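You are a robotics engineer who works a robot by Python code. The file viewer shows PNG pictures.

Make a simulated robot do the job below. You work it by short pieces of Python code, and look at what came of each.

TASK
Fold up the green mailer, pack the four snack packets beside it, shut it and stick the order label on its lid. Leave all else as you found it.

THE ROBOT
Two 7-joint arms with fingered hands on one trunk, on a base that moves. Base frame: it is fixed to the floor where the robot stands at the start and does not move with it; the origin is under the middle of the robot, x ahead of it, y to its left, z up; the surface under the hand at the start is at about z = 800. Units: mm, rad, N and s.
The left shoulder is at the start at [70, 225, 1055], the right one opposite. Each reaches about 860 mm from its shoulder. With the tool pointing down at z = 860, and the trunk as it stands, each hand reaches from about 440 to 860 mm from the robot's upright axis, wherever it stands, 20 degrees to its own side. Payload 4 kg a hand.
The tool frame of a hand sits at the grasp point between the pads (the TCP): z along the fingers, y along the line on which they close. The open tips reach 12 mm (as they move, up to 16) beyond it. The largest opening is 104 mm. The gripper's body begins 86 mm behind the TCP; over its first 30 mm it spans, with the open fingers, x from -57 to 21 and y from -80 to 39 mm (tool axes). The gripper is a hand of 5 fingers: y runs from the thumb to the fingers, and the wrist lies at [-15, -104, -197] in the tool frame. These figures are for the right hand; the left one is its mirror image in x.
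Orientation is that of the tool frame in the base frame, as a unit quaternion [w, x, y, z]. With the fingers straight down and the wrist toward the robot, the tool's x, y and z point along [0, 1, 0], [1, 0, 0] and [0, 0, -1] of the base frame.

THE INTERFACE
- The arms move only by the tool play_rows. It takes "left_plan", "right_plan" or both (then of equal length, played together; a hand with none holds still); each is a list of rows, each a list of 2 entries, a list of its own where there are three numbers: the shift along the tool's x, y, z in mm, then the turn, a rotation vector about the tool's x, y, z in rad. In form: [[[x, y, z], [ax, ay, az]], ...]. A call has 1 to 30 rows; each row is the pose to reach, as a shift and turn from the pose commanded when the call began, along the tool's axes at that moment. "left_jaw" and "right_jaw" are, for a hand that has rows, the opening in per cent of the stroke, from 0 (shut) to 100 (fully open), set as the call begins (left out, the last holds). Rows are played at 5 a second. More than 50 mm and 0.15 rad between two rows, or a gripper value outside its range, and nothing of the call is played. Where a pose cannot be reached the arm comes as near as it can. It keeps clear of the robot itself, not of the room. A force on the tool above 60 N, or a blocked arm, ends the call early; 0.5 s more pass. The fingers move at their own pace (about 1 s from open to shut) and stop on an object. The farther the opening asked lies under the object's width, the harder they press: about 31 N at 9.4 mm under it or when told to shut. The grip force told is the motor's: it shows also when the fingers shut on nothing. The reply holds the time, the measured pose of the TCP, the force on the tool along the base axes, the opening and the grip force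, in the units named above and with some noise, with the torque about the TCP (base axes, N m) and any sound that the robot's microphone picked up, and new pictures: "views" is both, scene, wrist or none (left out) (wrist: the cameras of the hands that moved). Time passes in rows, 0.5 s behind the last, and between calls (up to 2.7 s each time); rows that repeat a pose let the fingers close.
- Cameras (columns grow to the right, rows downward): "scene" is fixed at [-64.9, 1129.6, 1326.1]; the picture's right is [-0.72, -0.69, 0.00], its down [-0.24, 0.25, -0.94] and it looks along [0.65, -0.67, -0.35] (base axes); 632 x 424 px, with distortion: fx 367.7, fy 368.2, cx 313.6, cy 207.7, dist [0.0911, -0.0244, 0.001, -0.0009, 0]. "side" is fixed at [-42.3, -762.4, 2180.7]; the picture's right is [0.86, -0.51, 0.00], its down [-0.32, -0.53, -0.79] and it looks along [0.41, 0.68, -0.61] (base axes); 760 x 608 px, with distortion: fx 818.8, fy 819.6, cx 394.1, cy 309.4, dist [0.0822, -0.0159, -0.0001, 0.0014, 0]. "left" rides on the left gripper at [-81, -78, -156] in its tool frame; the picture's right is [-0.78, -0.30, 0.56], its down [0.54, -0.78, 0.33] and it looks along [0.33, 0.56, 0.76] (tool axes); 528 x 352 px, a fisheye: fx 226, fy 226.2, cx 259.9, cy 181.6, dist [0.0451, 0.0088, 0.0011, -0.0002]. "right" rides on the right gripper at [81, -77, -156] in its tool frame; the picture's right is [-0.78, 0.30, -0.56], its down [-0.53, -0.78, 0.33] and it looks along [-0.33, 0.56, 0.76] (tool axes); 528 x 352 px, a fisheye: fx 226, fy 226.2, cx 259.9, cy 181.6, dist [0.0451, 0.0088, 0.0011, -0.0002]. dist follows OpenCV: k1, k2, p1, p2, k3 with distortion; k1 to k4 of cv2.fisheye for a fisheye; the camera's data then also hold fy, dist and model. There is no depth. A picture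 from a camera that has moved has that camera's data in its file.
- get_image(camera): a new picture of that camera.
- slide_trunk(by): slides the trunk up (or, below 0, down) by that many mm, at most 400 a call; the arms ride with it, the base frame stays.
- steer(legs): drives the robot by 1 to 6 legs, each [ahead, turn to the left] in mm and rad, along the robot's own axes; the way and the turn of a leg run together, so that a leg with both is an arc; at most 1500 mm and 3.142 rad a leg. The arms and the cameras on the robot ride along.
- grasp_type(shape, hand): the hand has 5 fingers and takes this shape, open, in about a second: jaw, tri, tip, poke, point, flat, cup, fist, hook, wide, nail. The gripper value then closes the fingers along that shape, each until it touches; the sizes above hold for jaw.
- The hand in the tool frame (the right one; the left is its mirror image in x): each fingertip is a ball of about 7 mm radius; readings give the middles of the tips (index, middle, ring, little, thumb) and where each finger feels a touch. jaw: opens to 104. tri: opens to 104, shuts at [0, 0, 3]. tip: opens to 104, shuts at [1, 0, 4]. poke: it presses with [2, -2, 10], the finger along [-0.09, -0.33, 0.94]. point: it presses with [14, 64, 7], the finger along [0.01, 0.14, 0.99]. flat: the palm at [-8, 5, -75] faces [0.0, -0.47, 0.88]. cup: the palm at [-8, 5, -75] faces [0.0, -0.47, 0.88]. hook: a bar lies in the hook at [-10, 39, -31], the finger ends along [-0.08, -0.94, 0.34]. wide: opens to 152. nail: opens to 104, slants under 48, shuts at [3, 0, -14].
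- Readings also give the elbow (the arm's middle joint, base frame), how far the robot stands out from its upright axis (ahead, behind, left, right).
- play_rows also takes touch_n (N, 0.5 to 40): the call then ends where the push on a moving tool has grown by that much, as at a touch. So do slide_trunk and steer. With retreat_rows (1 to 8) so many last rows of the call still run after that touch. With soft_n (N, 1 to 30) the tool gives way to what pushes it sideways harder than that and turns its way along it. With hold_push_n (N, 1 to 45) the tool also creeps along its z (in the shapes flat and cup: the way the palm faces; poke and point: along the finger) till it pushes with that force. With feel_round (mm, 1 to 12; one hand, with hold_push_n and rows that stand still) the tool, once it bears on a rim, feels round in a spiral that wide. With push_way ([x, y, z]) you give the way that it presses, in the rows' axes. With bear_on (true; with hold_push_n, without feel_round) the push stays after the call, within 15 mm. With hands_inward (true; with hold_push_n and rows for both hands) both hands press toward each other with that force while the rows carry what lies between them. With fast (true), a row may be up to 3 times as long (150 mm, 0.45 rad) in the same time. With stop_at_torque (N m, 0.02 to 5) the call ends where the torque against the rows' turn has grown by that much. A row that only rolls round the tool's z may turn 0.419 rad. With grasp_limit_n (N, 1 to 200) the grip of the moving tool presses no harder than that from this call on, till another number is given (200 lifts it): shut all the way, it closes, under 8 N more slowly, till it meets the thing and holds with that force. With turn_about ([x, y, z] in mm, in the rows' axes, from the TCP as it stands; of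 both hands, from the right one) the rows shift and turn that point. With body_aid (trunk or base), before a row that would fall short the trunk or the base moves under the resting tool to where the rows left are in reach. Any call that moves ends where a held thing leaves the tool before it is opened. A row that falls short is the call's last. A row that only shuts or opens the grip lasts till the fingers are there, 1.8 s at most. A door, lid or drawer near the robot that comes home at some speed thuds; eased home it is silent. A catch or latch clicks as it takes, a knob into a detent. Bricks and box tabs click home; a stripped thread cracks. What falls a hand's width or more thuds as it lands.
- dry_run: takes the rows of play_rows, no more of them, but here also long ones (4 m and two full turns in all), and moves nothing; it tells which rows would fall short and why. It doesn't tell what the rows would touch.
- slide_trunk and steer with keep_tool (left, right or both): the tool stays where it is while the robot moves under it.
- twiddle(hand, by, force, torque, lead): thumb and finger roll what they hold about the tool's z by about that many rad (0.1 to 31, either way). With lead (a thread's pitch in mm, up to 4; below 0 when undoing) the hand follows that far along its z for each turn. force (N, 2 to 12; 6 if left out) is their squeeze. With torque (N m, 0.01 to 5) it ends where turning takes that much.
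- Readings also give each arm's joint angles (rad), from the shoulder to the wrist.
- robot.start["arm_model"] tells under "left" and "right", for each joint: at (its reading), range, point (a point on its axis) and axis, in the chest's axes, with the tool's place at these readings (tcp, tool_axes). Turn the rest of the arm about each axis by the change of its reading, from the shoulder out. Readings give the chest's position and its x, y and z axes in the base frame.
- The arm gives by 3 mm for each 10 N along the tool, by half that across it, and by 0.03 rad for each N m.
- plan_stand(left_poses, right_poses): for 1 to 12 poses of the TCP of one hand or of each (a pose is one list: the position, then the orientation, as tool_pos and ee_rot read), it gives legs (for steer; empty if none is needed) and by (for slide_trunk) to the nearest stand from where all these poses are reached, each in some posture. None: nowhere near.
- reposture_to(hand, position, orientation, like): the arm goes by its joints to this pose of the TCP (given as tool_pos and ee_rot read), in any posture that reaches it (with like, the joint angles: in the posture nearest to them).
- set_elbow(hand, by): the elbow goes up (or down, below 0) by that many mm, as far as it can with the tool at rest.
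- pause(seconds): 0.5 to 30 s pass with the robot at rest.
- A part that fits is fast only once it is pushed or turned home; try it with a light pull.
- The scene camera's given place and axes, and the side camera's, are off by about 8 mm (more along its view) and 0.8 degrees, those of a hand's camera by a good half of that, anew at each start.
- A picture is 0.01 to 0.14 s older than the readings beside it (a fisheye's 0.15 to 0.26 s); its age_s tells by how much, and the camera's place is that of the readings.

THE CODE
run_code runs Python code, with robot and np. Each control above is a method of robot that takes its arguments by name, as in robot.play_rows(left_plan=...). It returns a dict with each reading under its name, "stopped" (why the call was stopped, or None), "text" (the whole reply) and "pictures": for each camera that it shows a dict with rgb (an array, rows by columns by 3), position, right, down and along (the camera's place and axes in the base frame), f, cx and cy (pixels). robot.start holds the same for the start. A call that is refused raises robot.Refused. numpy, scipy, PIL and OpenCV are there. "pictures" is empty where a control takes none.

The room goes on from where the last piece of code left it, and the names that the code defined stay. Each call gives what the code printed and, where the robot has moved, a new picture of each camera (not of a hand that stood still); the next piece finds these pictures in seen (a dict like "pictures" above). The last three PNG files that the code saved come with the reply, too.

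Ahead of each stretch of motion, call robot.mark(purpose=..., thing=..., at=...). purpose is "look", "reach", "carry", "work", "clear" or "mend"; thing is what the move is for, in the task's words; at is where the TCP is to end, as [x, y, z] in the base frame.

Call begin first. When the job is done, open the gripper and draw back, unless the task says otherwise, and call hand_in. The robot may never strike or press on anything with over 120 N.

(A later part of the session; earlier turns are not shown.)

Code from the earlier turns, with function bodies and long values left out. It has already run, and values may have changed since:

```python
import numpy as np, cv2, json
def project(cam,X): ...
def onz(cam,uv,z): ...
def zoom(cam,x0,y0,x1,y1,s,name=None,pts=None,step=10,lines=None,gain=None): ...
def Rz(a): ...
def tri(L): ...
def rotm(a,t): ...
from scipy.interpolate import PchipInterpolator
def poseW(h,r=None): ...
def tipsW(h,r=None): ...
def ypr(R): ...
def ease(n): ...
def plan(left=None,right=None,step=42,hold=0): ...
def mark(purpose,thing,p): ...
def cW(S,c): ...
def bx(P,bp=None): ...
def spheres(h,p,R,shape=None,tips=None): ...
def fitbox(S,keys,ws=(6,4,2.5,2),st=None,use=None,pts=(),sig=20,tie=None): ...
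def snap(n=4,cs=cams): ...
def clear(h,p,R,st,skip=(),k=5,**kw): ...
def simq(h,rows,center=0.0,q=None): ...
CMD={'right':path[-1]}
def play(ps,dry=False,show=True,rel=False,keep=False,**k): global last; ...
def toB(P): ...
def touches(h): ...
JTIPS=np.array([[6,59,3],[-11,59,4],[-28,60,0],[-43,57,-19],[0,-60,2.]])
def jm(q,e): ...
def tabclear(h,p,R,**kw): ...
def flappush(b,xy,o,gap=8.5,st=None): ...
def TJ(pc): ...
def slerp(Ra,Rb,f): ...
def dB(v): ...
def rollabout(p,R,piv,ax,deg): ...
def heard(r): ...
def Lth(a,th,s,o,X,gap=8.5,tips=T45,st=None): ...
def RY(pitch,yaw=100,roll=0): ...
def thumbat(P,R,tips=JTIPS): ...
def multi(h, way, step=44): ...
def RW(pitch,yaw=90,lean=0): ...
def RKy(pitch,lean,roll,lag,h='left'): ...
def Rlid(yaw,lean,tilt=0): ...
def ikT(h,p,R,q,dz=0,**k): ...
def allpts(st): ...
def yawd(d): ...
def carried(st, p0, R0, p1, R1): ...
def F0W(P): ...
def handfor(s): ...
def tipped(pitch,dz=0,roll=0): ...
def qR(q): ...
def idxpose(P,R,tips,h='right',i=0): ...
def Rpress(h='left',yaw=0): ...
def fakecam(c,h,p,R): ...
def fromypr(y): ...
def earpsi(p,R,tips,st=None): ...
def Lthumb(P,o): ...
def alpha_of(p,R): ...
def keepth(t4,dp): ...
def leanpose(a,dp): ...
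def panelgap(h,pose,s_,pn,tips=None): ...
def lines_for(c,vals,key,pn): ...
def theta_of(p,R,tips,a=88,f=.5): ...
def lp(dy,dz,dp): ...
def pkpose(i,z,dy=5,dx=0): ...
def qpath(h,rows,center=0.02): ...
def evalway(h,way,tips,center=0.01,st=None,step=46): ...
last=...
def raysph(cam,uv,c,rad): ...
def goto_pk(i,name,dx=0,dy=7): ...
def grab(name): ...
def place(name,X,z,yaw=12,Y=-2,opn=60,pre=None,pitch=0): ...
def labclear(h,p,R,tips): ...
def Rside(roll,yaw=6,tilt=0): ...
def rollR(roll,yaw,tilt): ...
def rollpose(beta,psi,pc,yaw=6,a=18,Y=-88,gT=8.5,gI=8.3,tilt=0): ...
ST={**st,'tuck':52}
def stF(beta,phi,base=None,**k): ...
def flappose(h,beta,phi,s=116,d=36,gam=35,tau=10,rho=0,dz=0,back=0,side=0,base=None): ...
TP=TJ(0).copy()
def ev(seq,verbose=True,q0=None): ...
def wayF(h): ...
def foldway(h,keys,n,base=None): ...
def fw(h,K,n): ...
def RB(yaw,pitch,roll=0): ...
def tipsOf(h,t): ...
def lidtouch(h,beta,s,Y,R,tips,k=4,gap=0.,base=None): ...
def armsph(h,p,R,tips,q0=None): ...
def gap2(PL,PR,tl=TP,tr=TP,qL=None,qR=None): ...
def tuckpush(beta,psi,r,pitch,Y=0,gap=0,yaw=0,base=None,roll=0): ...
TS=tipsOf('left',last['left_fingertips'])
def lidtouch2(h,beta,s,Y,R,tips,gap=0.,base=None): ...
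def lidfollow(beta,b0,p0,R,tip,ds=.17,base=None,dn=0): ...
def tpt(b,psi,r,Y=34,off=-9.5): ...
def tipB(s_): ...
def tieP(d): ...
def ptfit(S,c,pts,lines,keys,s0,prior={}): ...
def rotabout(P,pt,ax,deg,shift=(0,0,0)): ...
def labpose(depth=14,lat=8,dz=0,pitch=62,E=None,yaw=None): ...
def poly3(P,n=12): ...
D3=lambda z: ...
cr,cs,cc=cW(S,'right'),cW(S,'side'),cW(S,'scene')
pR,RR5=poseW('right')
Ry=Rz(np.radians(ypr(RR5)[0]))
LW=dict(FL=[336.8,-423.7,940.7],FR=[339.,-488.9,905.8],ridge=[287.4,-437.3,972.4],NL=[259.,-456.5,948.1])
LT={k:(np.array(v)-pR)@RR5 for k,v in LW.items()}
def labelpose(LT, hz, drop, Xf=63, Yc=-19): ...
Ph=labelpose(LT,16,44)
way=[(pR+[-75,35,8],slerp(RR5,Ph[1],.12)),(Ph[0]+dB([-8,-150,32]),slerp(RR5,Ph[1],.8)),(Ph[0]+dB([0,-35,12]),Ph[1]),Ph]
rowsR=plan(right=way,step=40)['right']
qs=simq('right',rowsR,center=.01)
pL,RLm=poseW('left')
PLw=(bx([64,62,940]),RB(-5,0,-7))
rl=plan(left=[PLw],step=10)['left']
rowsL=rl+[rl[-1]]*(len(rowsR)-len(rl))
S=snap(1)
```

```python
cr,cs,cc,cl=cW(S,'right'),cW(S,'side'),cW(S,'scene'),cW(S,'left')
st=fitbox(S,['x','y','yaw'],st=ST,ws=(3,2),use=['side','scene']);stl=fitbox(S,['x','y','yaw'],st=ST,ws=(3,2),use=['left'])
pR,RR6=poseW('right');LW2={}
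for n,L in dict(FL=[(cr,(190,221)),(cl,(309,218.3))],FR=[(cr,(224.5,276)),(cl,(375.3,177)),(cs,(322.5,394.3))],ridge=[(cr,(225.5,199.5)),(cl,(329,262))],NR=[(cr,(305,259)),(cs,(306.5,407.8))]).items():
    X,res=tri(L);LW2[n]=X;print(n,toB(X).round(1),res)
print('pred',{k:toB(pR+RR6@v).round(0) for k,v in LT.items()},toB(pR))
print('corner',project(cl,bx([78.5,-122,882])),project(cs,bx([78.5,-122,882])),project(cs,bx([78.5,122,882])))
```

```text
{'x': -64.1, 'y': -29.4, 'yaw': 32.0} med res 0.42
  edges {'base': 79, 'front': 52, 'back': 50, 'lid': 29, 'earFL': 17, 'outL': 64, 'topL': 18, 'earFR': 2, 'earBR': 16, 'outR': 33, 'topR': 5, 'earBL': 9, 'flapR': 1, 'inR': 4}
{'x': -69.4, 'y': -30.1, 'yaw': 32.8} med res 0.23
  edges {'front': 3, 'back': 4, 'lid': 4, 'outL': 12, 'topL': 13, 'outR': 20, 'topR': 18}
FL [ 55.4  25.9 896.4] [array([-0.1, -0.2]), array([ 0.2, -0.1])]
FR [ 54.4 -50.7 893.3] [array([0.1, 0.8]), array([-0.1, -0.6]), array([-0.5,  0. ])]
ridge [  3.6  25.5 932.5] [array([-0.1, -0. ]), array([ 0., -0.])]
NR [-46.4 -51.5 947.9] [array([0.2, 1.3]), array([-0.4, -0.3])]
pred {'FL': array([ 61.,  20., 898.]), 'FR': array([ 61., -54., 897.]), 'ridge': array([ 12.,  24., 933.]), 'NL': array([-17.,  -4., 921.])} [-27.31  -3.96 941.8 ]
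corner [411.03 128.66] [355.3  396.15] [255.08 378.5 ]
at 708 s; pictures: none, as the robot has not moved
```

```python
pR,RR6=poseW('right');mF=(LW2['FL']+LW2['FR'])/2;LT2={k:(v-pR)@RR6 for k,v in LW2.items()}
sh=dB([5,-6.5,0])+[0,0,879.7-mF[2]]
P1=(pR+sh,RR6);Fe=mF+sh
def aboutF(P,deg):
    Q=rotm(dB([0,-1,0]),np.radians(deg));return Fe+Q@(P[0]-Fe),Q@P[1]
RRows=[(pR+sh*[.6,.6,.3],RR6),(pR+sh*[1,1,.72],RR6),P1,aboutF(P1,3),aboutF(P1,6.5),aboutF(P1,9)]
TL6=tipsOf('left',last['left_fingertips']);print(TL6)
RLp=RB(-3,-12,-7)
def leftat(X,Y,hz,R=None,tips=None):
    R=RLp if R is None else R;t=tipsOf('left',TL6 if tips is None else tips)@R.T
    return bx([X,Y,879.3+7+hz])-np.r_[t[1,:2],t[:3,2].min()],R
PL1=leftat(51,-19,14);PL2=leftat(51,-19,0)
print(toB(PL2[0]+tipsOf('left',TL6)@RLp.T).round(1))
rl=plan(left=[leftat(57,5,36),PL1],step=26)['left'];print(len(rl))
rl=[poseW('left')]*0+rl
RRows+= [RRows[-1]]*(len(rl)-len(RRows)) if len(rl)>len(RRows) else []
rl=[rl[0]]*(len(RRows)-len(rl))+rl
qs=simq('right',RRows,center=.01);ql=simq('left',rl+[PL2],center=.01)
for (p,R),(q,e,pts),L,(q2,e2,_) in zip(RRows+[RRows[-1]],qs+[qs[-1]],rl+[PL2],ql):
    lab=np.array([p+R@v for v in LT2.values()]);n,P,r=spheres('left',*L)
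    print(toB(p).round(0),q.round(2),q2.round(2),round(e+e2,1),clear('right',p,R,ST,k=2),tabclear('right',p,R)[0],'ridge',toB(lab[2]).round(),'to left',(np.linalg.norm(lab[2]-P,axis=1)-r).min().round(),gap2(L,(p,R),TL6,TP,q2,q)[:3])
print(clear('right',*RRows[-1],ST,k=3,tips=TJ(18)))
```

```text
[[  6.   10.    4. ]
 [-12.7  10.3   4.1]
 [-26.8  10.1   1.3]
 [-42.2  12.9 -11.6]
 [  0.1 -11.4   3.2]]
[[ 50.2 -37.5 888.7]
 [ 51.  -19.  886.3]
 [ 51.8  -4.7 887.4]
 [ 57.7  11.9 897.5]
 [ 29.7 -30.5 893.2]]
6
[-24.  -8. 937.] [ 0.79  0.52 -1.61  1.71 -1.32 -1.02  1.63] [ 1.08  0.44 -1.12  1.53  0.64 -1.36  1.1 ] 0.0 th/front 42 th/lid 44 69 ridge [  7.  22. 928.] to left 48.0 (72, 'thtip', 'tip0')
[-22. -10. 931.] [ 0.78  0.51 -1.6   1.69 -1.35 -1.02  1.66] [ 1.11  0.38 -1.13  1.46  0.69 -1.4   1.09] 0.0 th/front 35 th/tuck 37 62 ridge [  9.  19. 922.] to left 37.0 (60, 'thtip', 'tip0')
[-22. -10. 927.] [ 0.76  0.51 -1.6   1.67 -1.36 -1.01  1.67] [ 1.13  0.31 -1.13  1.37  0.74 -1.43  1.09] 0.0 th/front 31 th/tuck 33 58 ridge [  9.  19. 917.] to left 30.0 (47, 'thtip', 'tip0')
[-25. -10. 922.] [ 0.74  0.49 -1.61  1.62 -1.45 -1.05  1.72] [ 1.15  0.24 -1.14  1.3   0.75 -1.43  1.1 ] 0.0 th/front 24 th/lid 26 43 ridge [  7.  19. 915.] to left 34.0 (40, 'thtip', 'tip1')
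[-27. -10. 917.] [ 0.73  0.47 -1.62  1.56 -1.54 -1.1   1.77] [ 1.14  0.2  -1.17  1.26  0.74 -1.41  1.12] 0.0 th/front 16 th/lid 19 26 ridge [  5.  19. 911.] to left 44.0 (37, 'th', 'tip1')
[-29. -10. 913.] [ 0.71  0.45 -1.62  1.51 -1.61 -1.13  1.81] [ 1.14  0.18 -1.19  1.24  0.73 -1.39  1.13] 0.0 th/front 10 th/tuck 13 15 ridge [  3.  19. 909.] to left 47.0 (38, 'th', 'tip1')
[-29. -10. 913.] [ 0.71  0.45 -1.62  1.51 -1.61 -1.13  1.81] [ 1.12  0.18 -1.2   1.22  0.72 -1.36  1.14] 0.0 th/front 10 th/tuck 13 15 ridge [  3.  19. 909.] to left 44.0 (37, 'th', 'tip1')
th/front 2 th/lid 6 th/tuck 6
at 708 s; pictures: none, as the robot has not moved
```

```python
RRows=[(pR+sh*[.6,.6,.3],RR6),(pR+sh*[1,1,.72],RR6),P1]+[(aboutF(P1,d)[0],aboutF(P1,d*.2)[1]) for d in (3,6,8)]
print([(clear('right',p,R,ST,k=1,tips=TJ(18)),tabclear('right',p,R)[0]) for p,R in RRows])
mark('carry','order label',RRows[-1][0])
play({'left':rl,'right':RRows},rel=True)
print(last.get('right_touch'),last['right_fingertips'])
S=snap(1)
zoom(S['right'],150,140,340,330,5,'a.png',gain=0.7,step=10)
zoom(S['left'],180,130,440,352,3.8,'b.png',gain=0.9,step=10)
zoom(S['scene'],300,200,400,300,9,'c.png',gain=0.9,step=10);
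```

```text
[('th/front 34', 69), ('th/front 28', 62), ('th/front 24', 58), ('th/front 18', 52), ('th/front 13', 46), ('th/front 10', 42)]
t 710.0 stopped: None {'right_touch': [[4.6, -0.3, 2.6], [-8.2, -2.0, 3.1], None, None, [0.1, -1.0, 3.7]]}
  left jaw p [-14.6 -31.1 908.5] ypr [ 28.5 -11.7  -7. ] F [-0.7 -0.4  0.4] w 6.3 g 0.0 q [ 1.1   0.18 -1.13  1.26  0.68 -1.42  1.11]
    tips [[-3.5, -32.5, 903.3], [-24.7, -37.2, 907.7]]
  right jaw p [-83.6 -52.5 916.4] ypr [ 95.9  58.  -61.5] F [-0.5 -0.2  0.5] w 0.0 g 3.6 q [ 0.76  0.5  -1.64  1.64 -1.41 -1.06  1.71]
    tips [[-83.6, -45.5, 913.4], [-80.9, -53.5, 911.7]]
[[4.6, -0.3, 2.6], [-8.2, -2.0, 3.1], None, None, [0.1, -1.0, 3.7]] [[6.2, 1.1, 4.2], [-11.4, 2.9, 2.7], [-27.1, 4.3, -0.5], [-42.5, 0.6, -11.5], [0.0, -4.7, 2.9]]
at 710 s; pictures: scene, right, left, side, a.png, b.png, c.png
```

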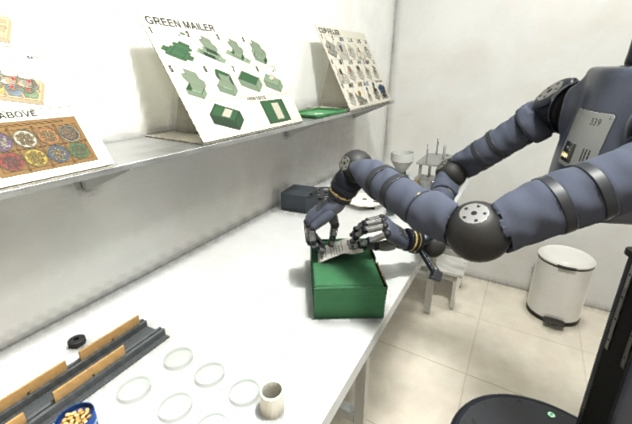

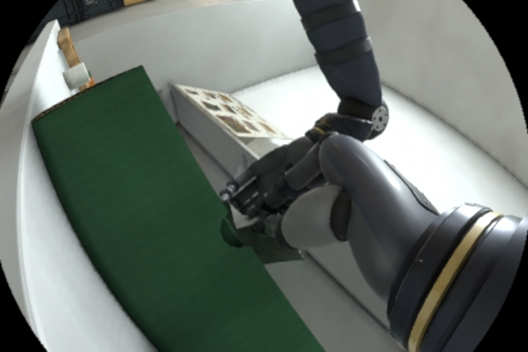

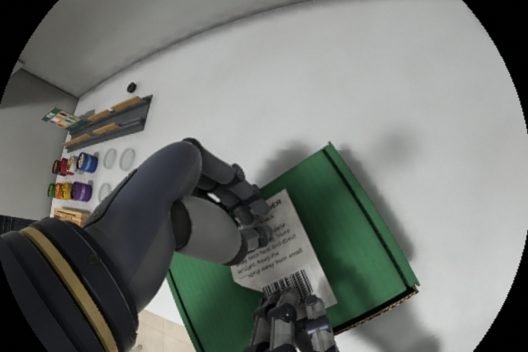

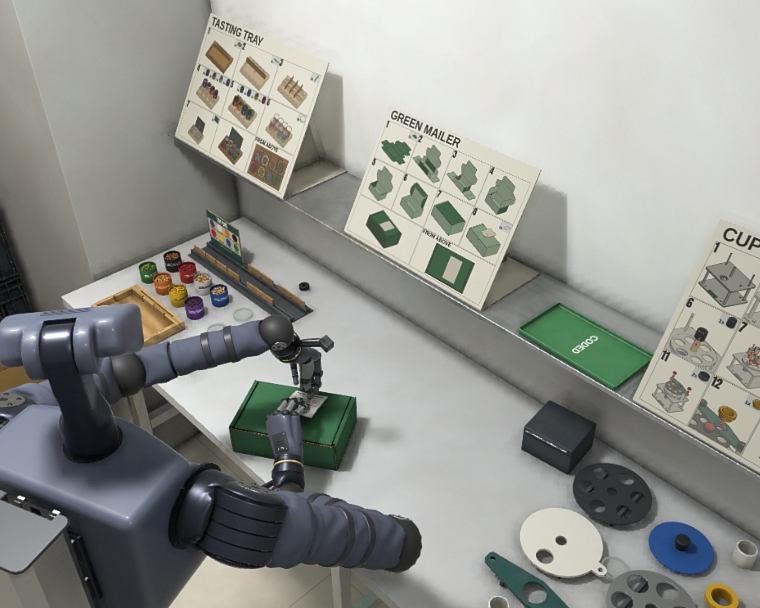

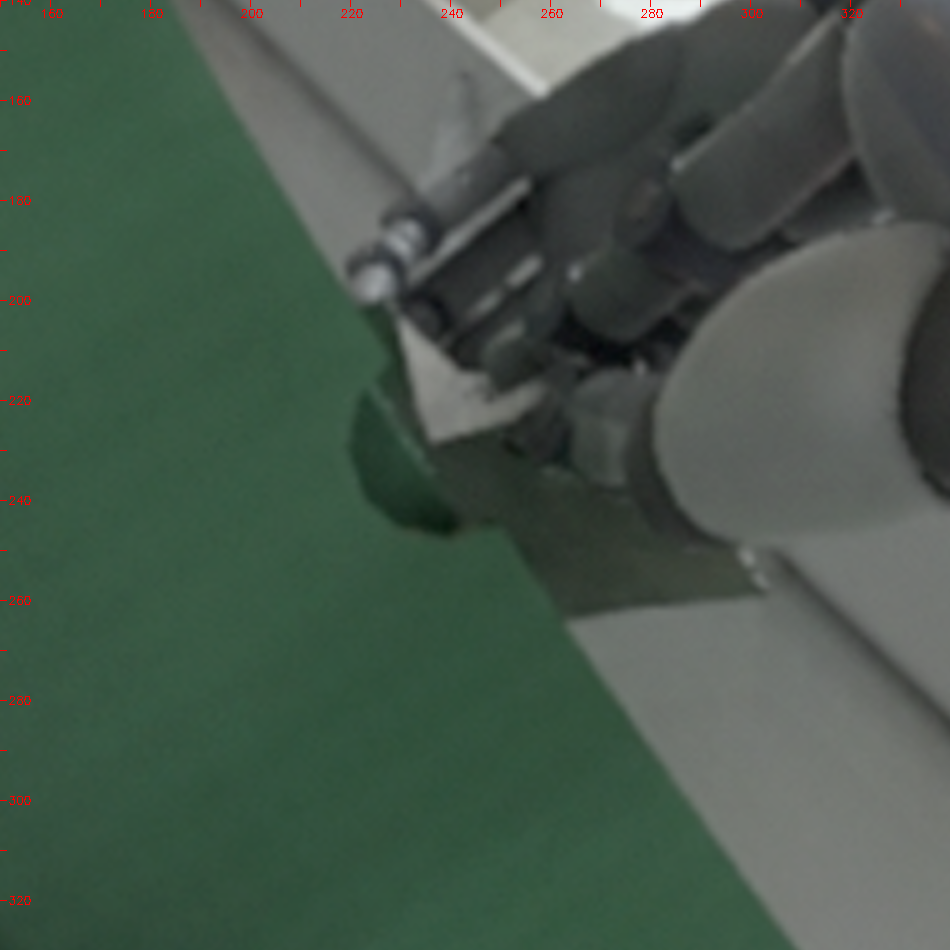

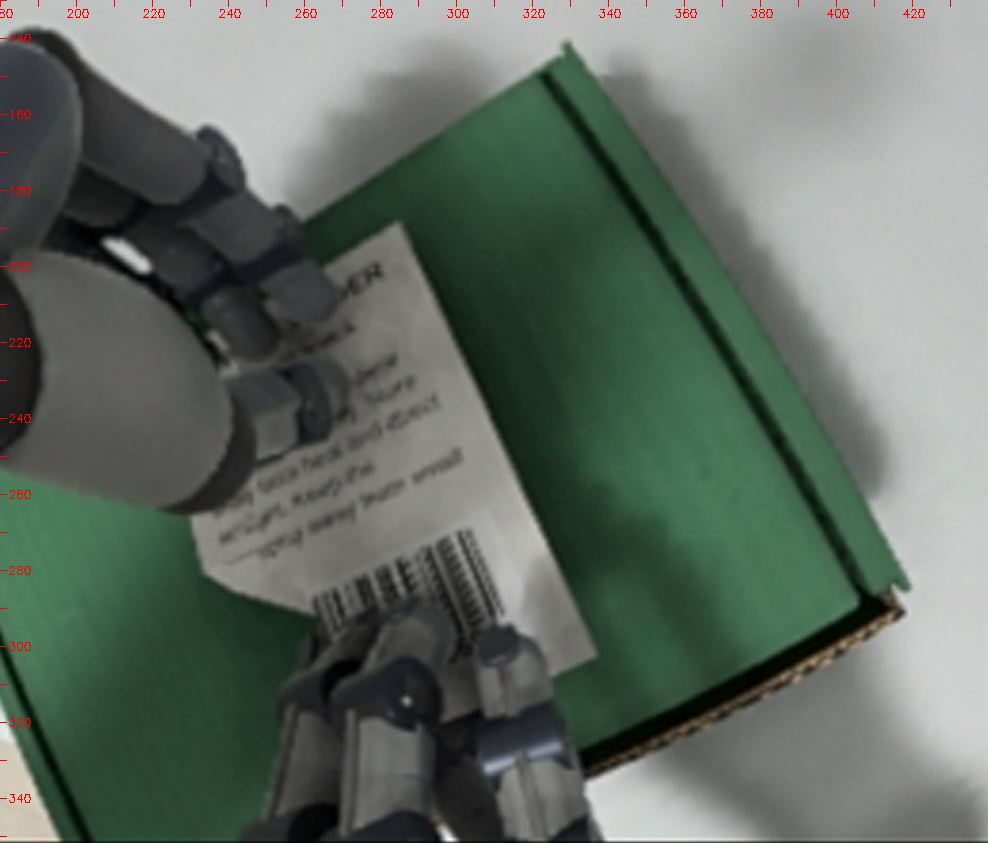

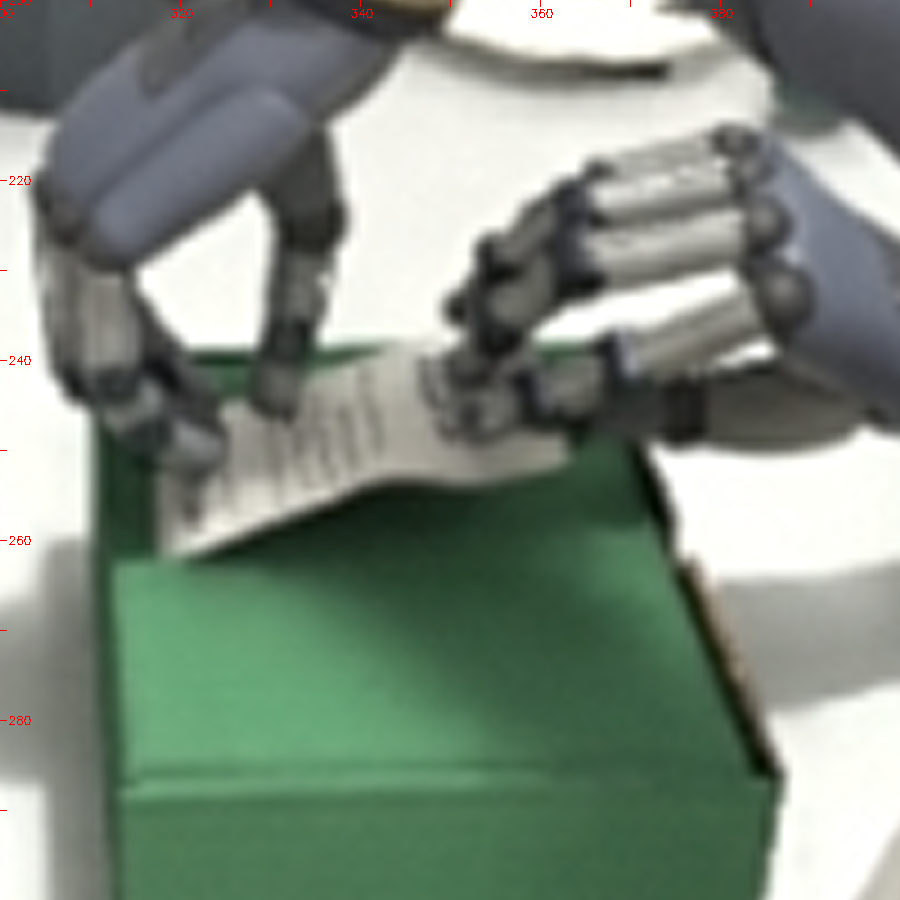

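```python
cr,cs,cc,cl=cW(S,'right'),cW(S,'side'),cW(S,'scene'),cW(S,'left')
print('FR',toB(onz(cl,(285,188),880)).round(1),'box BR',toB(onz(cl,(329,140.5),882)).round(1),'box FR',toB(onz(cl,(419.5,284.5),882)).round(1),'lid FR',toB(onz(cl,(406,289),877)).round(1))
print('FL',toB(onz(cc,(318,262),880)).round(1),toB(tipsW('left')).round(1))
```

```text
FR [[ 61.8 -58.8 880. ]] box BR [[  77.8 -120.   882. ]] box FR [[ -77.4 -121.   882. ]] lid FR [[ -76.  -109.4  877. ]]
FL [[ 62.6   8.5 880. ]] [[ 50.5 -35.8 903.3]
 [ 51.3 -17.3 900.9]
 [ 52.1  -2.9 902. ]
 [ 57.9  13.6 912.1]
 [ 29.9 -28.7 907.7]]
at 710 s; pictures: none, as the robot has not moved
```

```python
pL,RLm=poseW('left')
rows=[(pL+[0,0,dz],RLm) for dz in(-6,-11.5,-14.5,-14.5,-14.5,-14.5)]
mark('work','order label',rows[-1][0])
play({'left':rows},rel=True,hold_push_n=7,push_way=[float(v) for v in RLm.T@[0,0,-1]],bear_on=True)
print(touches('left'),last.get('right_touch'),last['right_contact_force'])
S=snap(1)
zoom(S['left'],180,130,440,352,3.8,'b.png',gain=0.9,step=10)
zoom(S['scene'],300,200,400,300,9,'c.png',gain=0.9,step=10);
```

```text
t 711.6 stopped: None {'left_mean force': [0.56, 0.71, 9.29], 'left_still pressing with': 7, 'left_touch': [[-1.5, 12.0, 12.0], [14.9, 6.2, 10.5], [32.4, 10.0, 7.8], None, None], 'right_mean force': [0.43, 0.67, -1.15], 'right_touch': [[5.0, -0.8, 3.6], [-8.4, -2.3, 2.3], None, None, [-0.6, -0.7, 4.2]]}
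  left jaw p [-13.5 -32.2 894.9] ypr [ 28.5 -11.4  -7.1] F [ 0.6 -0.7  9.7] w 6.5 g 0.1 q [ 1.08  0.18 -1.14  1.24  0.66 -1.39  1.11]
    tips [[-2.4, -33.5, 889.8], [-23.6, -38.3, 894.1]]
{0: [51.3, -33.8, 881.0], 1: [46.4, -17.1, 881.6], 2: [51.1, 0.4, 881.4]} [[5.0, -0.8, 3.6], [-8.4, -2.3, 2.3], None, None, [-0.6, -0.7, 4.2]] [0.6, 0.3, -0.6]
at 712 s; pictures: scene, left, side, b.png, c.png
```

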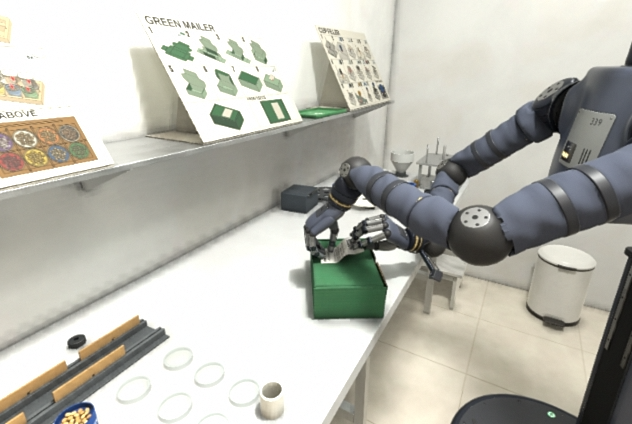

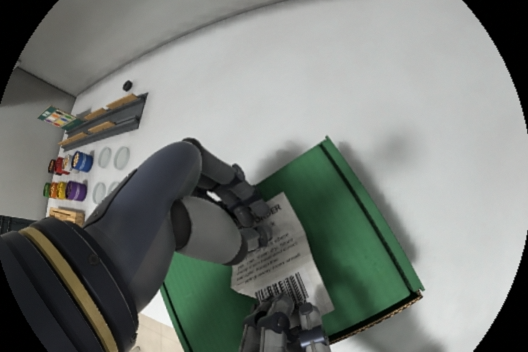

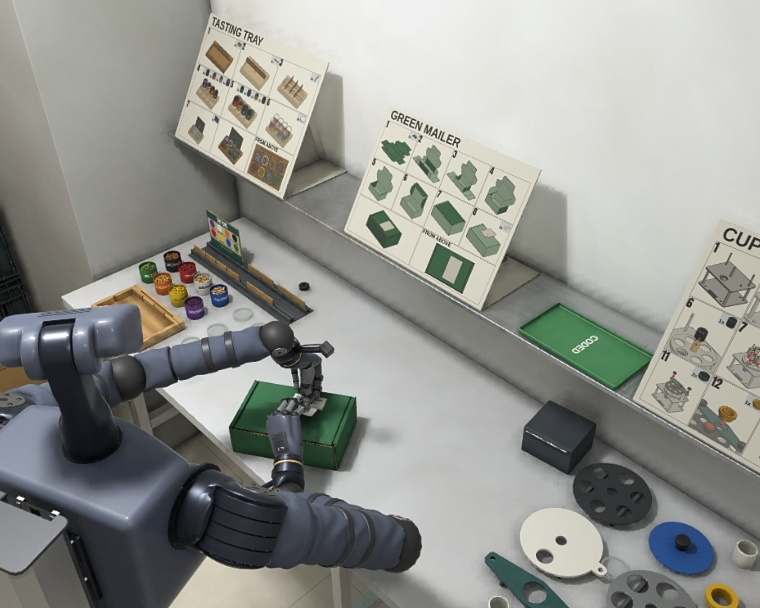

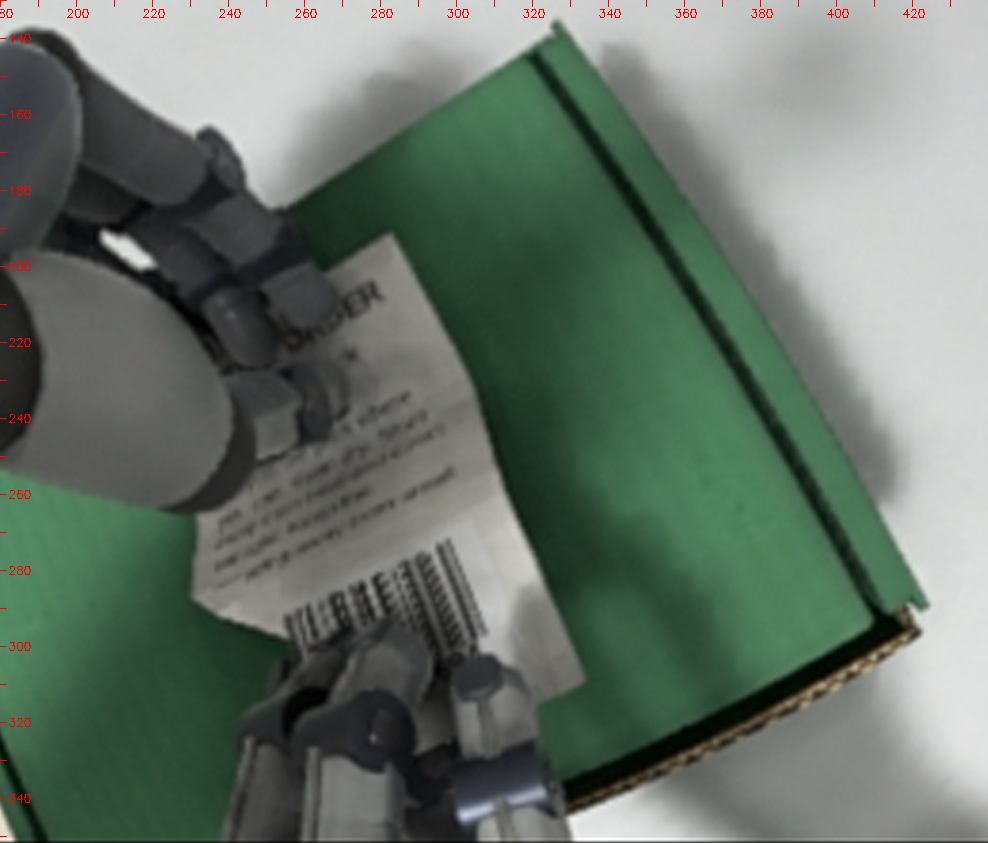

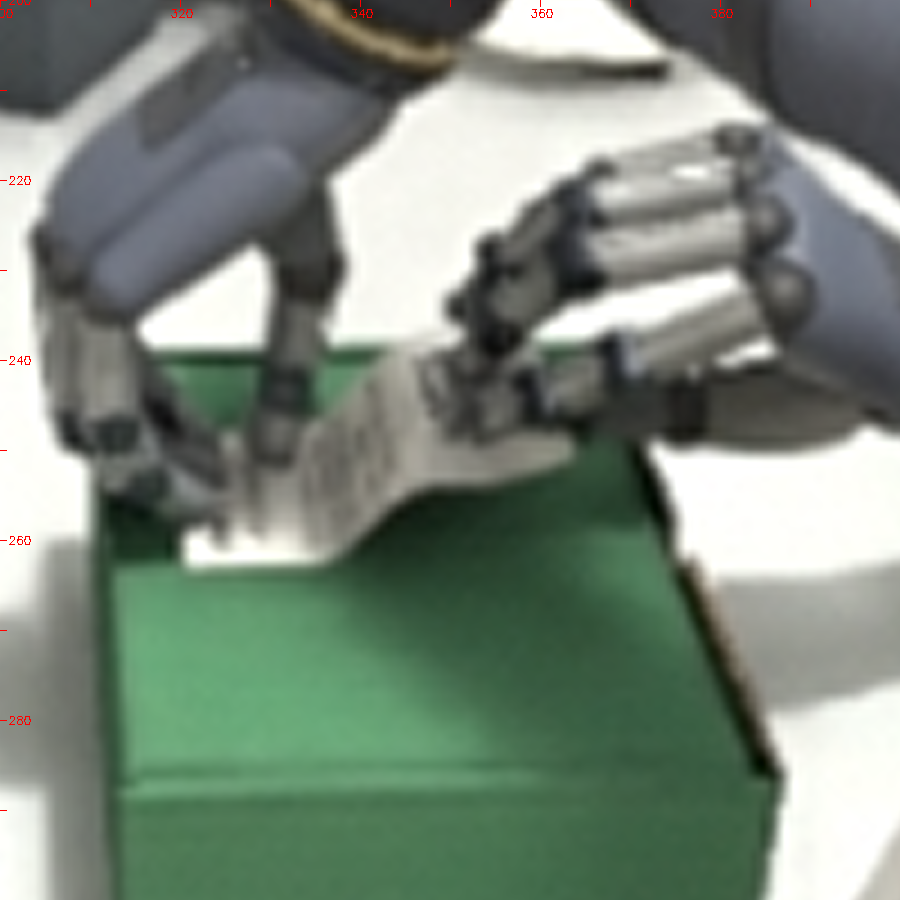

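```python
pR,RR7=poseW('right')
rows=[(pR,RR7),(pR+dB([-5,0,0]),RR7),(pR+dB([-18,-1,1]),RR7),(pR+dB([-38,-3,4]),RR7),(pR+dB([-60,-8,10]),RR7),(pR+dB([-74,-14,16]),RR7)]
print([(clear('right',p,R,ST,k=1,tips=TJ(20)),tabclear('right',p,R)[0]) for p,R in rows])
play({'right':rows},rel=True,dry=True)
mark('clear','order label',rows[-1][0])
play({'right':rows},rel=True,right_jaw=20)
S=snap(2)
zoom(S['left'],180,130,440,352,3.8,'b.png',gain=0.9,step=10)
zoom(S['scene'],300,200,400,300,9,'c.png',gain=0.9,step=10);
```

```text
[('th/front 11', 45), ('th/lid 12', 47), ('th/lid 13', 53), ('thtip/front 16', 64), ('thtip/front 25', 78), ('thtip/front 37', 88)]
6 rows: every row is in reach
t 714.1 stopped: None {'left_still pressing with': 7, 'left_touch': [None, [15.5, 8.3, 11.2], None, None, None]}
  right jaw p [-140.5 -104.   932.2] ypr [ 96.   58.  -61.4] F [-0.3 -0.2 -1.2] w 19.5 g 0.2 q [ 0.69  0.65 -1.69  1.9  -1.44 -1.15  1.58]
    tips [[-141.4, -88.5, 943.6], [-135.8, -112.0, 914.3]]
at 714 s; pictures: scene, right, side, b.png, c.png
```

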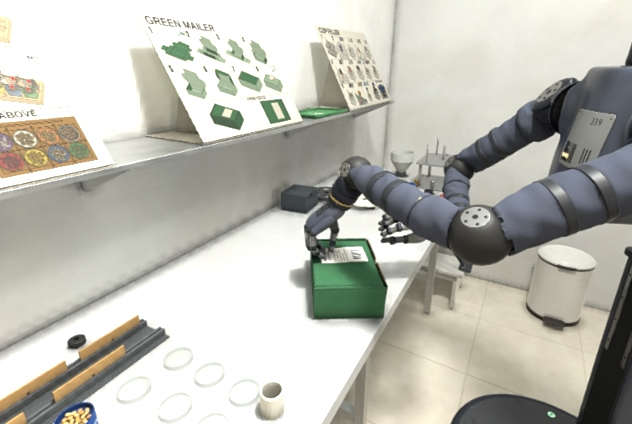

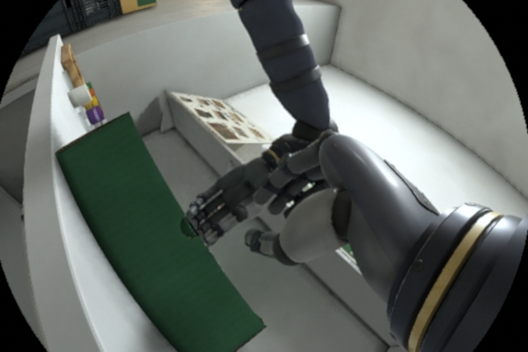

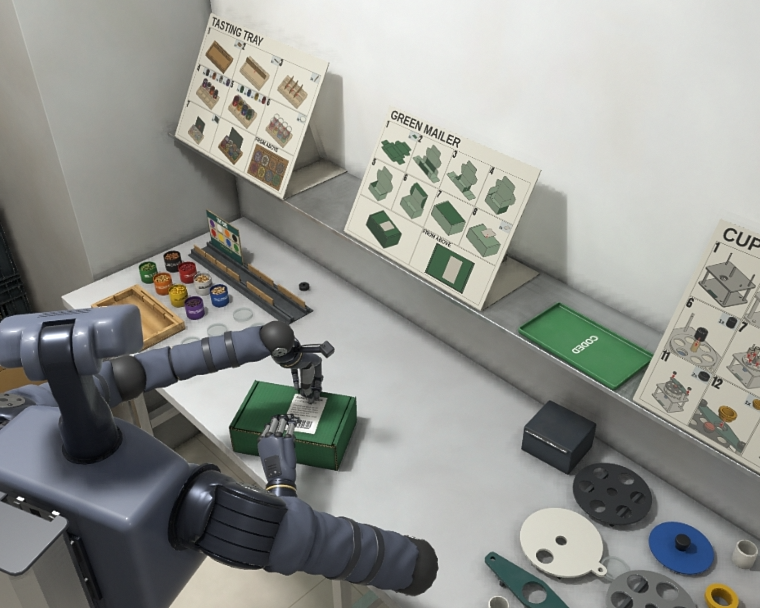

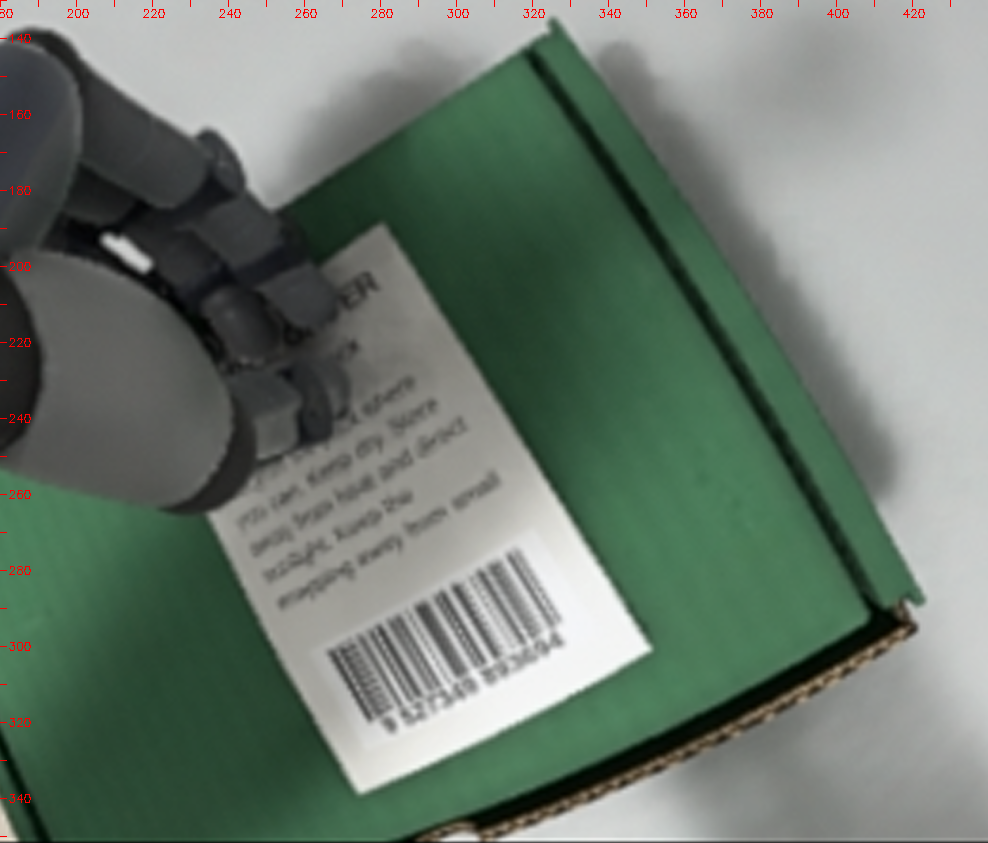

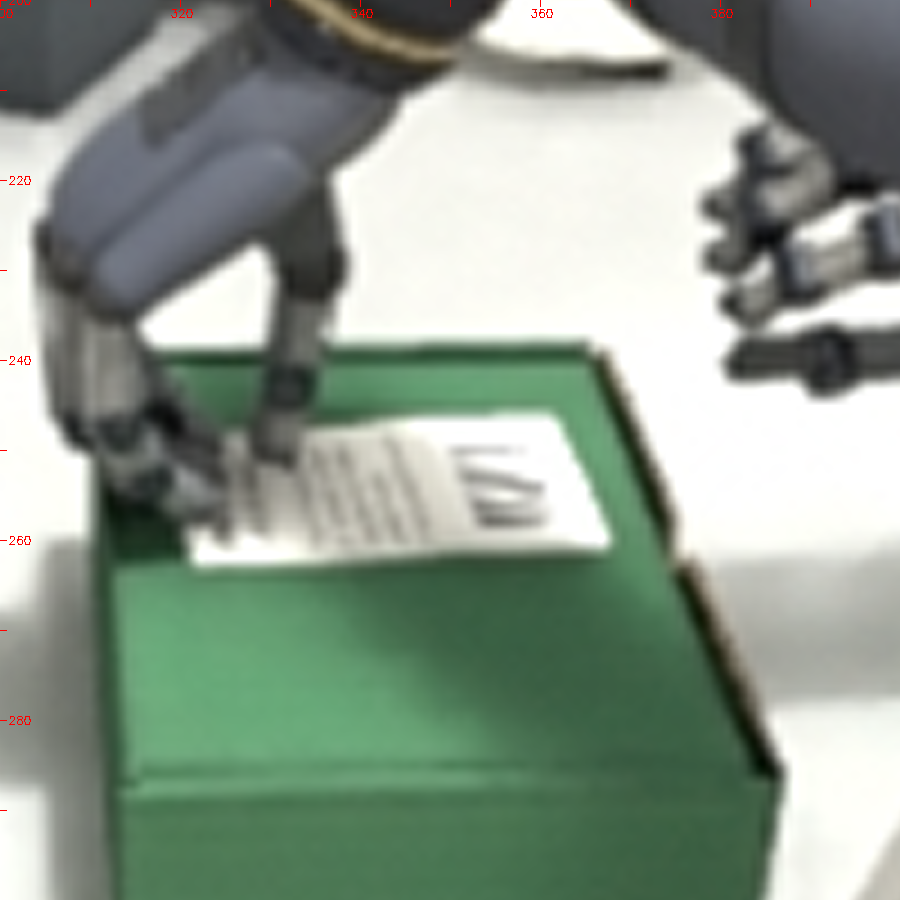

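```python
cl=cW(S,'left');print([toB(onz(cl,uv,880))[0].round(1) for uv in((280.5,188),(351,301),(274,339))],toB(onz(cl,(325,134.5),882)).round(1))
pl,Rl_=CMD['left'];PW=[float(v) for v in Rl_.T@[0,0,-1]]
rows=[(pl+dB(d),Rl_) for d in([0,-5,0],[-.5,-12,0],[-1,-17,0],[-1,-18,0])]
mark('work','order label',rows[-1][0])
play({'left':rows},keep=True,hold_push_n=7,push_way=PW,bear_on=True)
print(touches('left'))
S=snap(2);cl=cW(S,'left')
st=fitbox(S,['x','y','yaw'],st=ST,ws=(3,2),use=['side','scene'])
zoom(S['left'],180,130,440,352,3.8,'b.png',gain=0.9,step=10)
zoom(S['scene'],300,200,400,300,9,'c.png',gain=0.9,step=10);
```

```text
[array([ 59., -58., 880.]), array([-56.9, -64.7, 880. ]), array([-61.6,  12.6, 880. ])] [[  78.7 -118.8  882. ]]
t 715.3 stopped: None {'left_still pressing with': 7, 'left_touch': [None, [15.4, 6.5, 9.9], None, None, None]}
  left jaw p [ -6.4 -44.3 895.7] ypr [ 28.8 -11.6  -6.8] F [-1.7  3.4  7.3] w 7.0 g 0.1 q [ 1.09  0.13 -1.14  1.19  0.65 -1.39  1.11]
    tips [[4.7, -45.5, 890.5], [-16.5, -50.4, 894.9]]
{1: [46.5, -30.4, 883.0]}
{'x': -64.6, 'y': -29.7, 'yaw': 31.9} med res 0.49
  edges {'base': 82, 'front': 59, 'back': 59, 'lid': 38, 'earFL': 17, 'outL': 64, 'topL': 18, 'earFR': 3, 'earBR': 15, 'outR': 40, 'topR': 14, 'earBL': 9, 'inR': 13}
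at 715 s; pictures: scene, left, side, b.png, c.png
```

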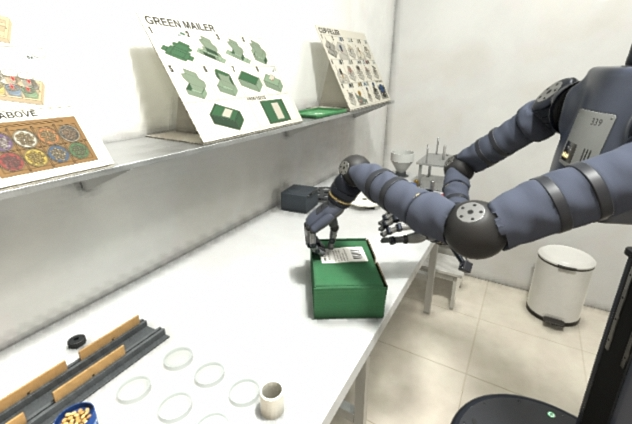

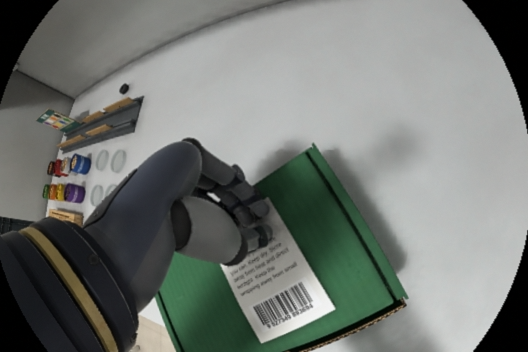

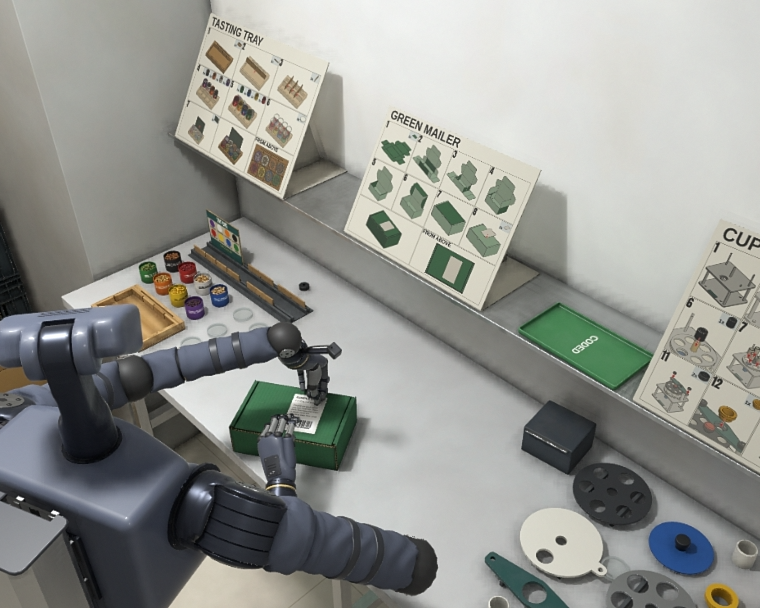

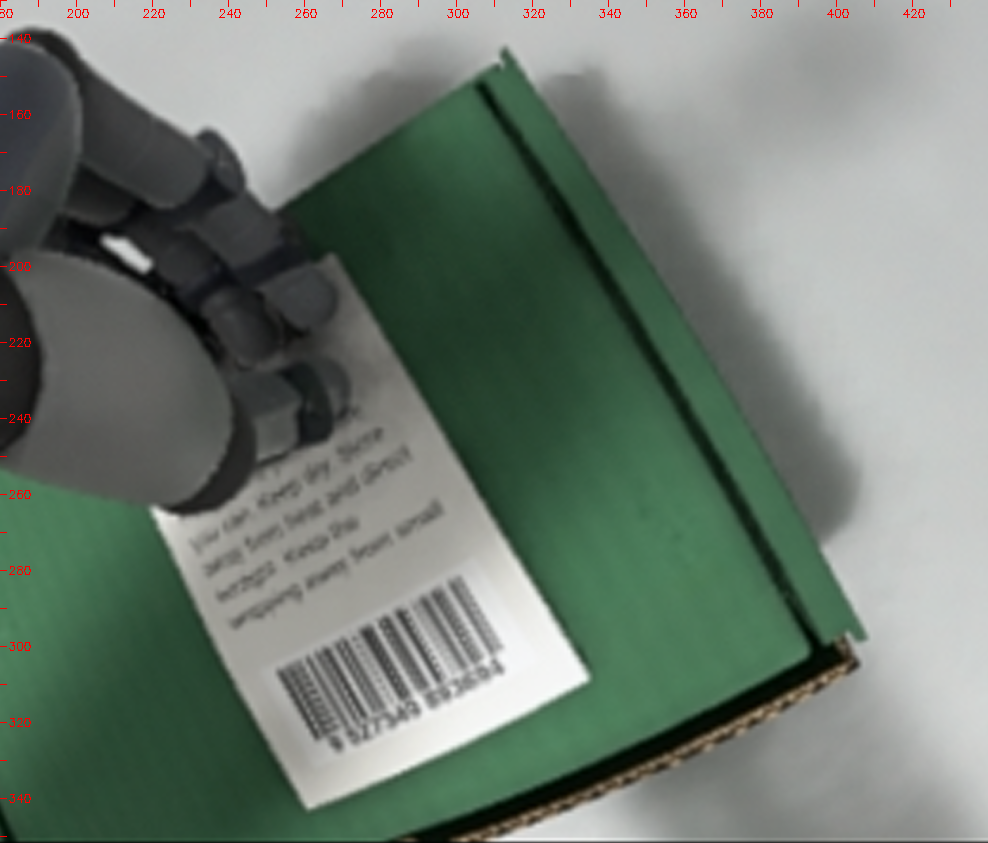

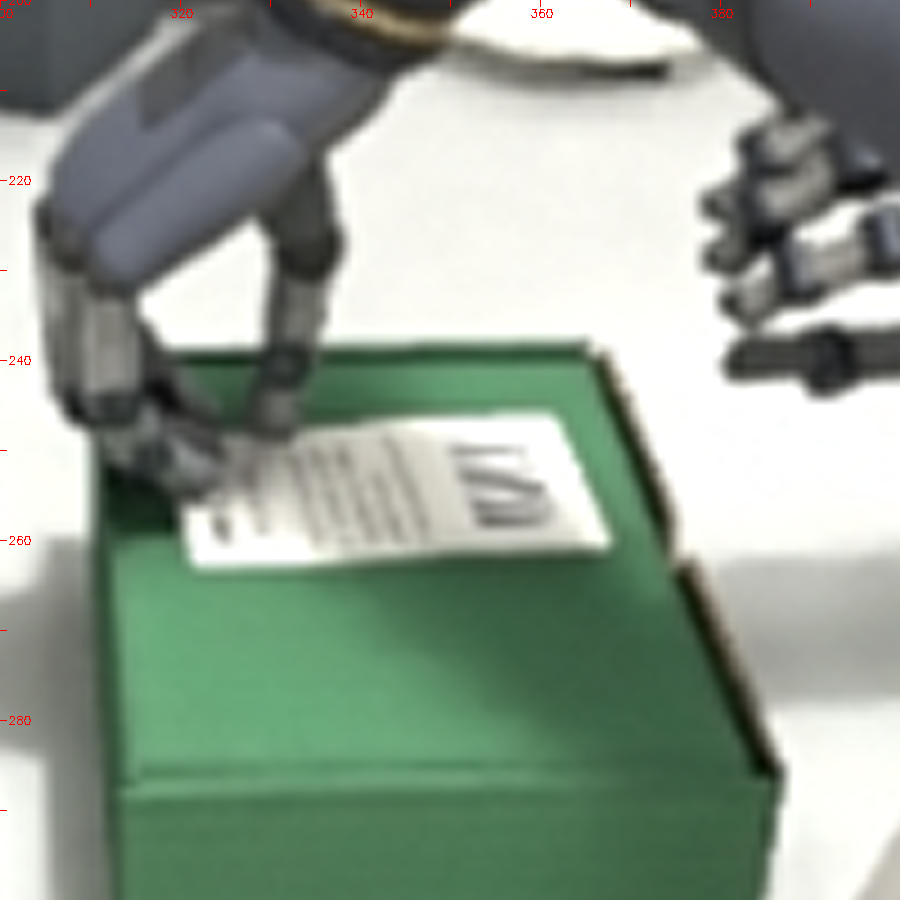

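```python
pR,RR8=poseW('right')
PRend=(bx([-135,-200,985]),slerp(RR8,RB(0,50,0),.6))
psR=plan(right=[(pR+dB([-22,-50,24]),slerp(RR8,PRend[1],.3)),PRend],step=40)
for (p,R),(q,e,pts) in zip(psR['right'],simq('right',psR['right'],center=.01)): print(toB(p).round(0),q.round(2),round(e,1),clear('right',p,R,ST,k=1,tips=JTIPS),tabclear('right',p,R,tips=JTIPS)[0],gap2(poseW('left'),(p,R),TL6,JTIPS,None,q)[:3])
play(psR,rel=True,dry=True)
pl,Rl_=CMD['left'];c0=np.array([46.5,-30.4])
path=np.array([c0,[50,-42],[44,-50],[0,-52.5],[-42,-55],[-50,-48],[-51,-34],[-43,-26],[0,-23],[42,-20],[50,-12],[49,1],[41,8],[0,5],[-51,2]])
Ls=np.r_[0,np.cumsum(np.linalg.norm(np.diff(path,axis=0),axis=1))];print(Ls[-1])
pp=PchipInterpolator(Ls,path)(ease(28)*Ls[-1])
rowsS=[(pl+dB([x-c0[0],y-c0[1],-(46.5-x)*.035]),Rl_) for x,y in pp]
pm=poseW('left')[0]
print(min(gap2((pm+p-pl,R),PRend,TL6,JTIPS)[0] for p,R in rowsS[::3]),min(jm(q,e) for q,e,_ in simq('left',rowsS,center=.01)))
```

```text
[-112.  -39.  940.] [ 0.68  0.7  -1.67  1.97 -1.41 -1.14  1.57] 0.0 thtip/front 40 82 (73, 'wrist', 'tip2')
[-125.  -72.  955.] [ 0.67  0.82 -1.64  2.09 -1.36 -1.14  1.6 ] 0.0 thtip/front 60 96 (84, 'wrist', 'tip1')
[-135. -108.  967.] [ 0.66  0.94 -1.61  2.18 -1.3  -1.12  1.66] 0.0 thtip/outR 76 107 (87, 'cam', 'tip2')
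[-138. -146.  977.] [ 0.67  1.06 -1.57  2.24 -1.24 -1.09  1.75] 0.0 thtip/outR 95 117 (90, 'cam', 'tip1')
[-137. -185.  983.] [ 0.69  1.18 -1.53  2.26 -1.17 -1.04  1.85] 0.0 thtip/outR 118 124 (97, 'cam', 'tip0')
[-135. -200.  985.] [ 0.69  1.22 -1.51  2.26 -1.15 -1.01  1.9 ] 0.0 thtip/outR 127 126 (103, 'cam', 'tip0')
6 rows: every row is in reach
356.63290375198983
48 0.47172120967288383
at 715 s; pictures: scene, side
```

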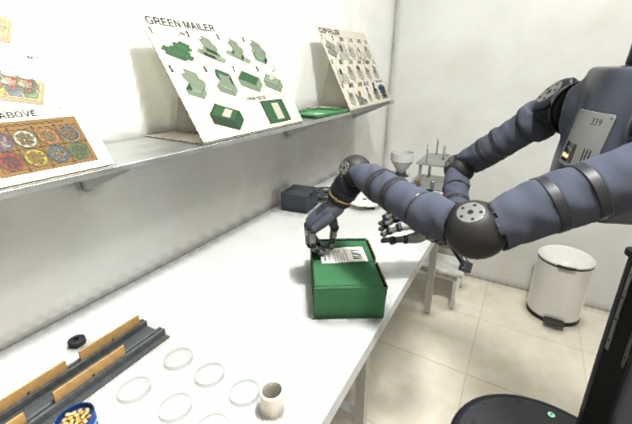

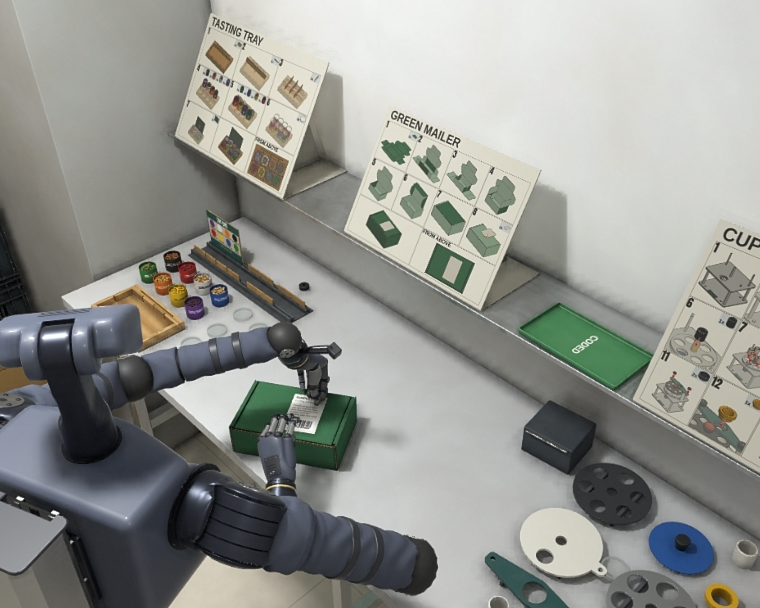

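```python
mark('clear','green mailer',PRend[0])
play(psR,rel=True,right_jaw=100)
mark('work','order label',rowsS[-1][0])
play({'left':rowsS[:10]},keep=True,hold_push_n=7,push_way=PW,bear_on=True)
print(touches('left'))
S=snap(2);cl=cW(S,'left')
st=fitbox(S,['x','y','yaw'],st=ST,ws=(3,2),use=['side','scene'])
zoom(S['left'],130,60,440,352,3.2,'b.png',gain=0.9,step=10)
zoom(S['scene'],300,210,400,325,8,'c.png',gain=0.9,step=10);
```

```text
t 717.1 stopped: None {'left_still pressing with': 7, 'left_touch': [None, [14.7, 7.8, 12.1], None, None, None]}
  right jaw p [ -74.7 -271.4  984.9] ypr [ 53.5  57.9 -20.7] F [-0.1  0.2  0.4] w 97.8 g 0.0 q [ 0.76  1.22 -1.59  2.25 -1.15 -1.03  1.92]
    tips [[-57.4, -240.6, 1029.5], [-92.2, -295.5, 934.1]]
t 719.6 stopped: None {'left_still pressing with': 7, 'left_touch': [[-1.5, 11.4, 11.9], [15.5, 6.0, 11.0], None, None, None]}
  left jaw p [ -82.7 -107.8  893.5] ypr [ 28.5 -11.6  -7.1] F [ 0.2 -0.4  4.9] w 6.2 g 0.1 q [ 0.97  0.16 -1.17  1.55  0.56 -1.58  1.33]
    tips [[-71.6, -109.1, 888.3], [-92.8, -113.9, 892.7]]
{0: [-47.8, -61.9, 879.8], 1: [-52.4, -44.6, 879.7]}
{'x': -63.4, 'y': -29.0, 'yaw': 31.3} med res 0.34
  edges {'base': 21, 'back': 3, 'outL': 30, 'topL': 11, 'earFR': 4, 'earBR': 7, 'outR': 17, 'topR': 11, 'inR': 11}
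at 721 s; pictures: scene, right, left, side, b.png, c.png
```

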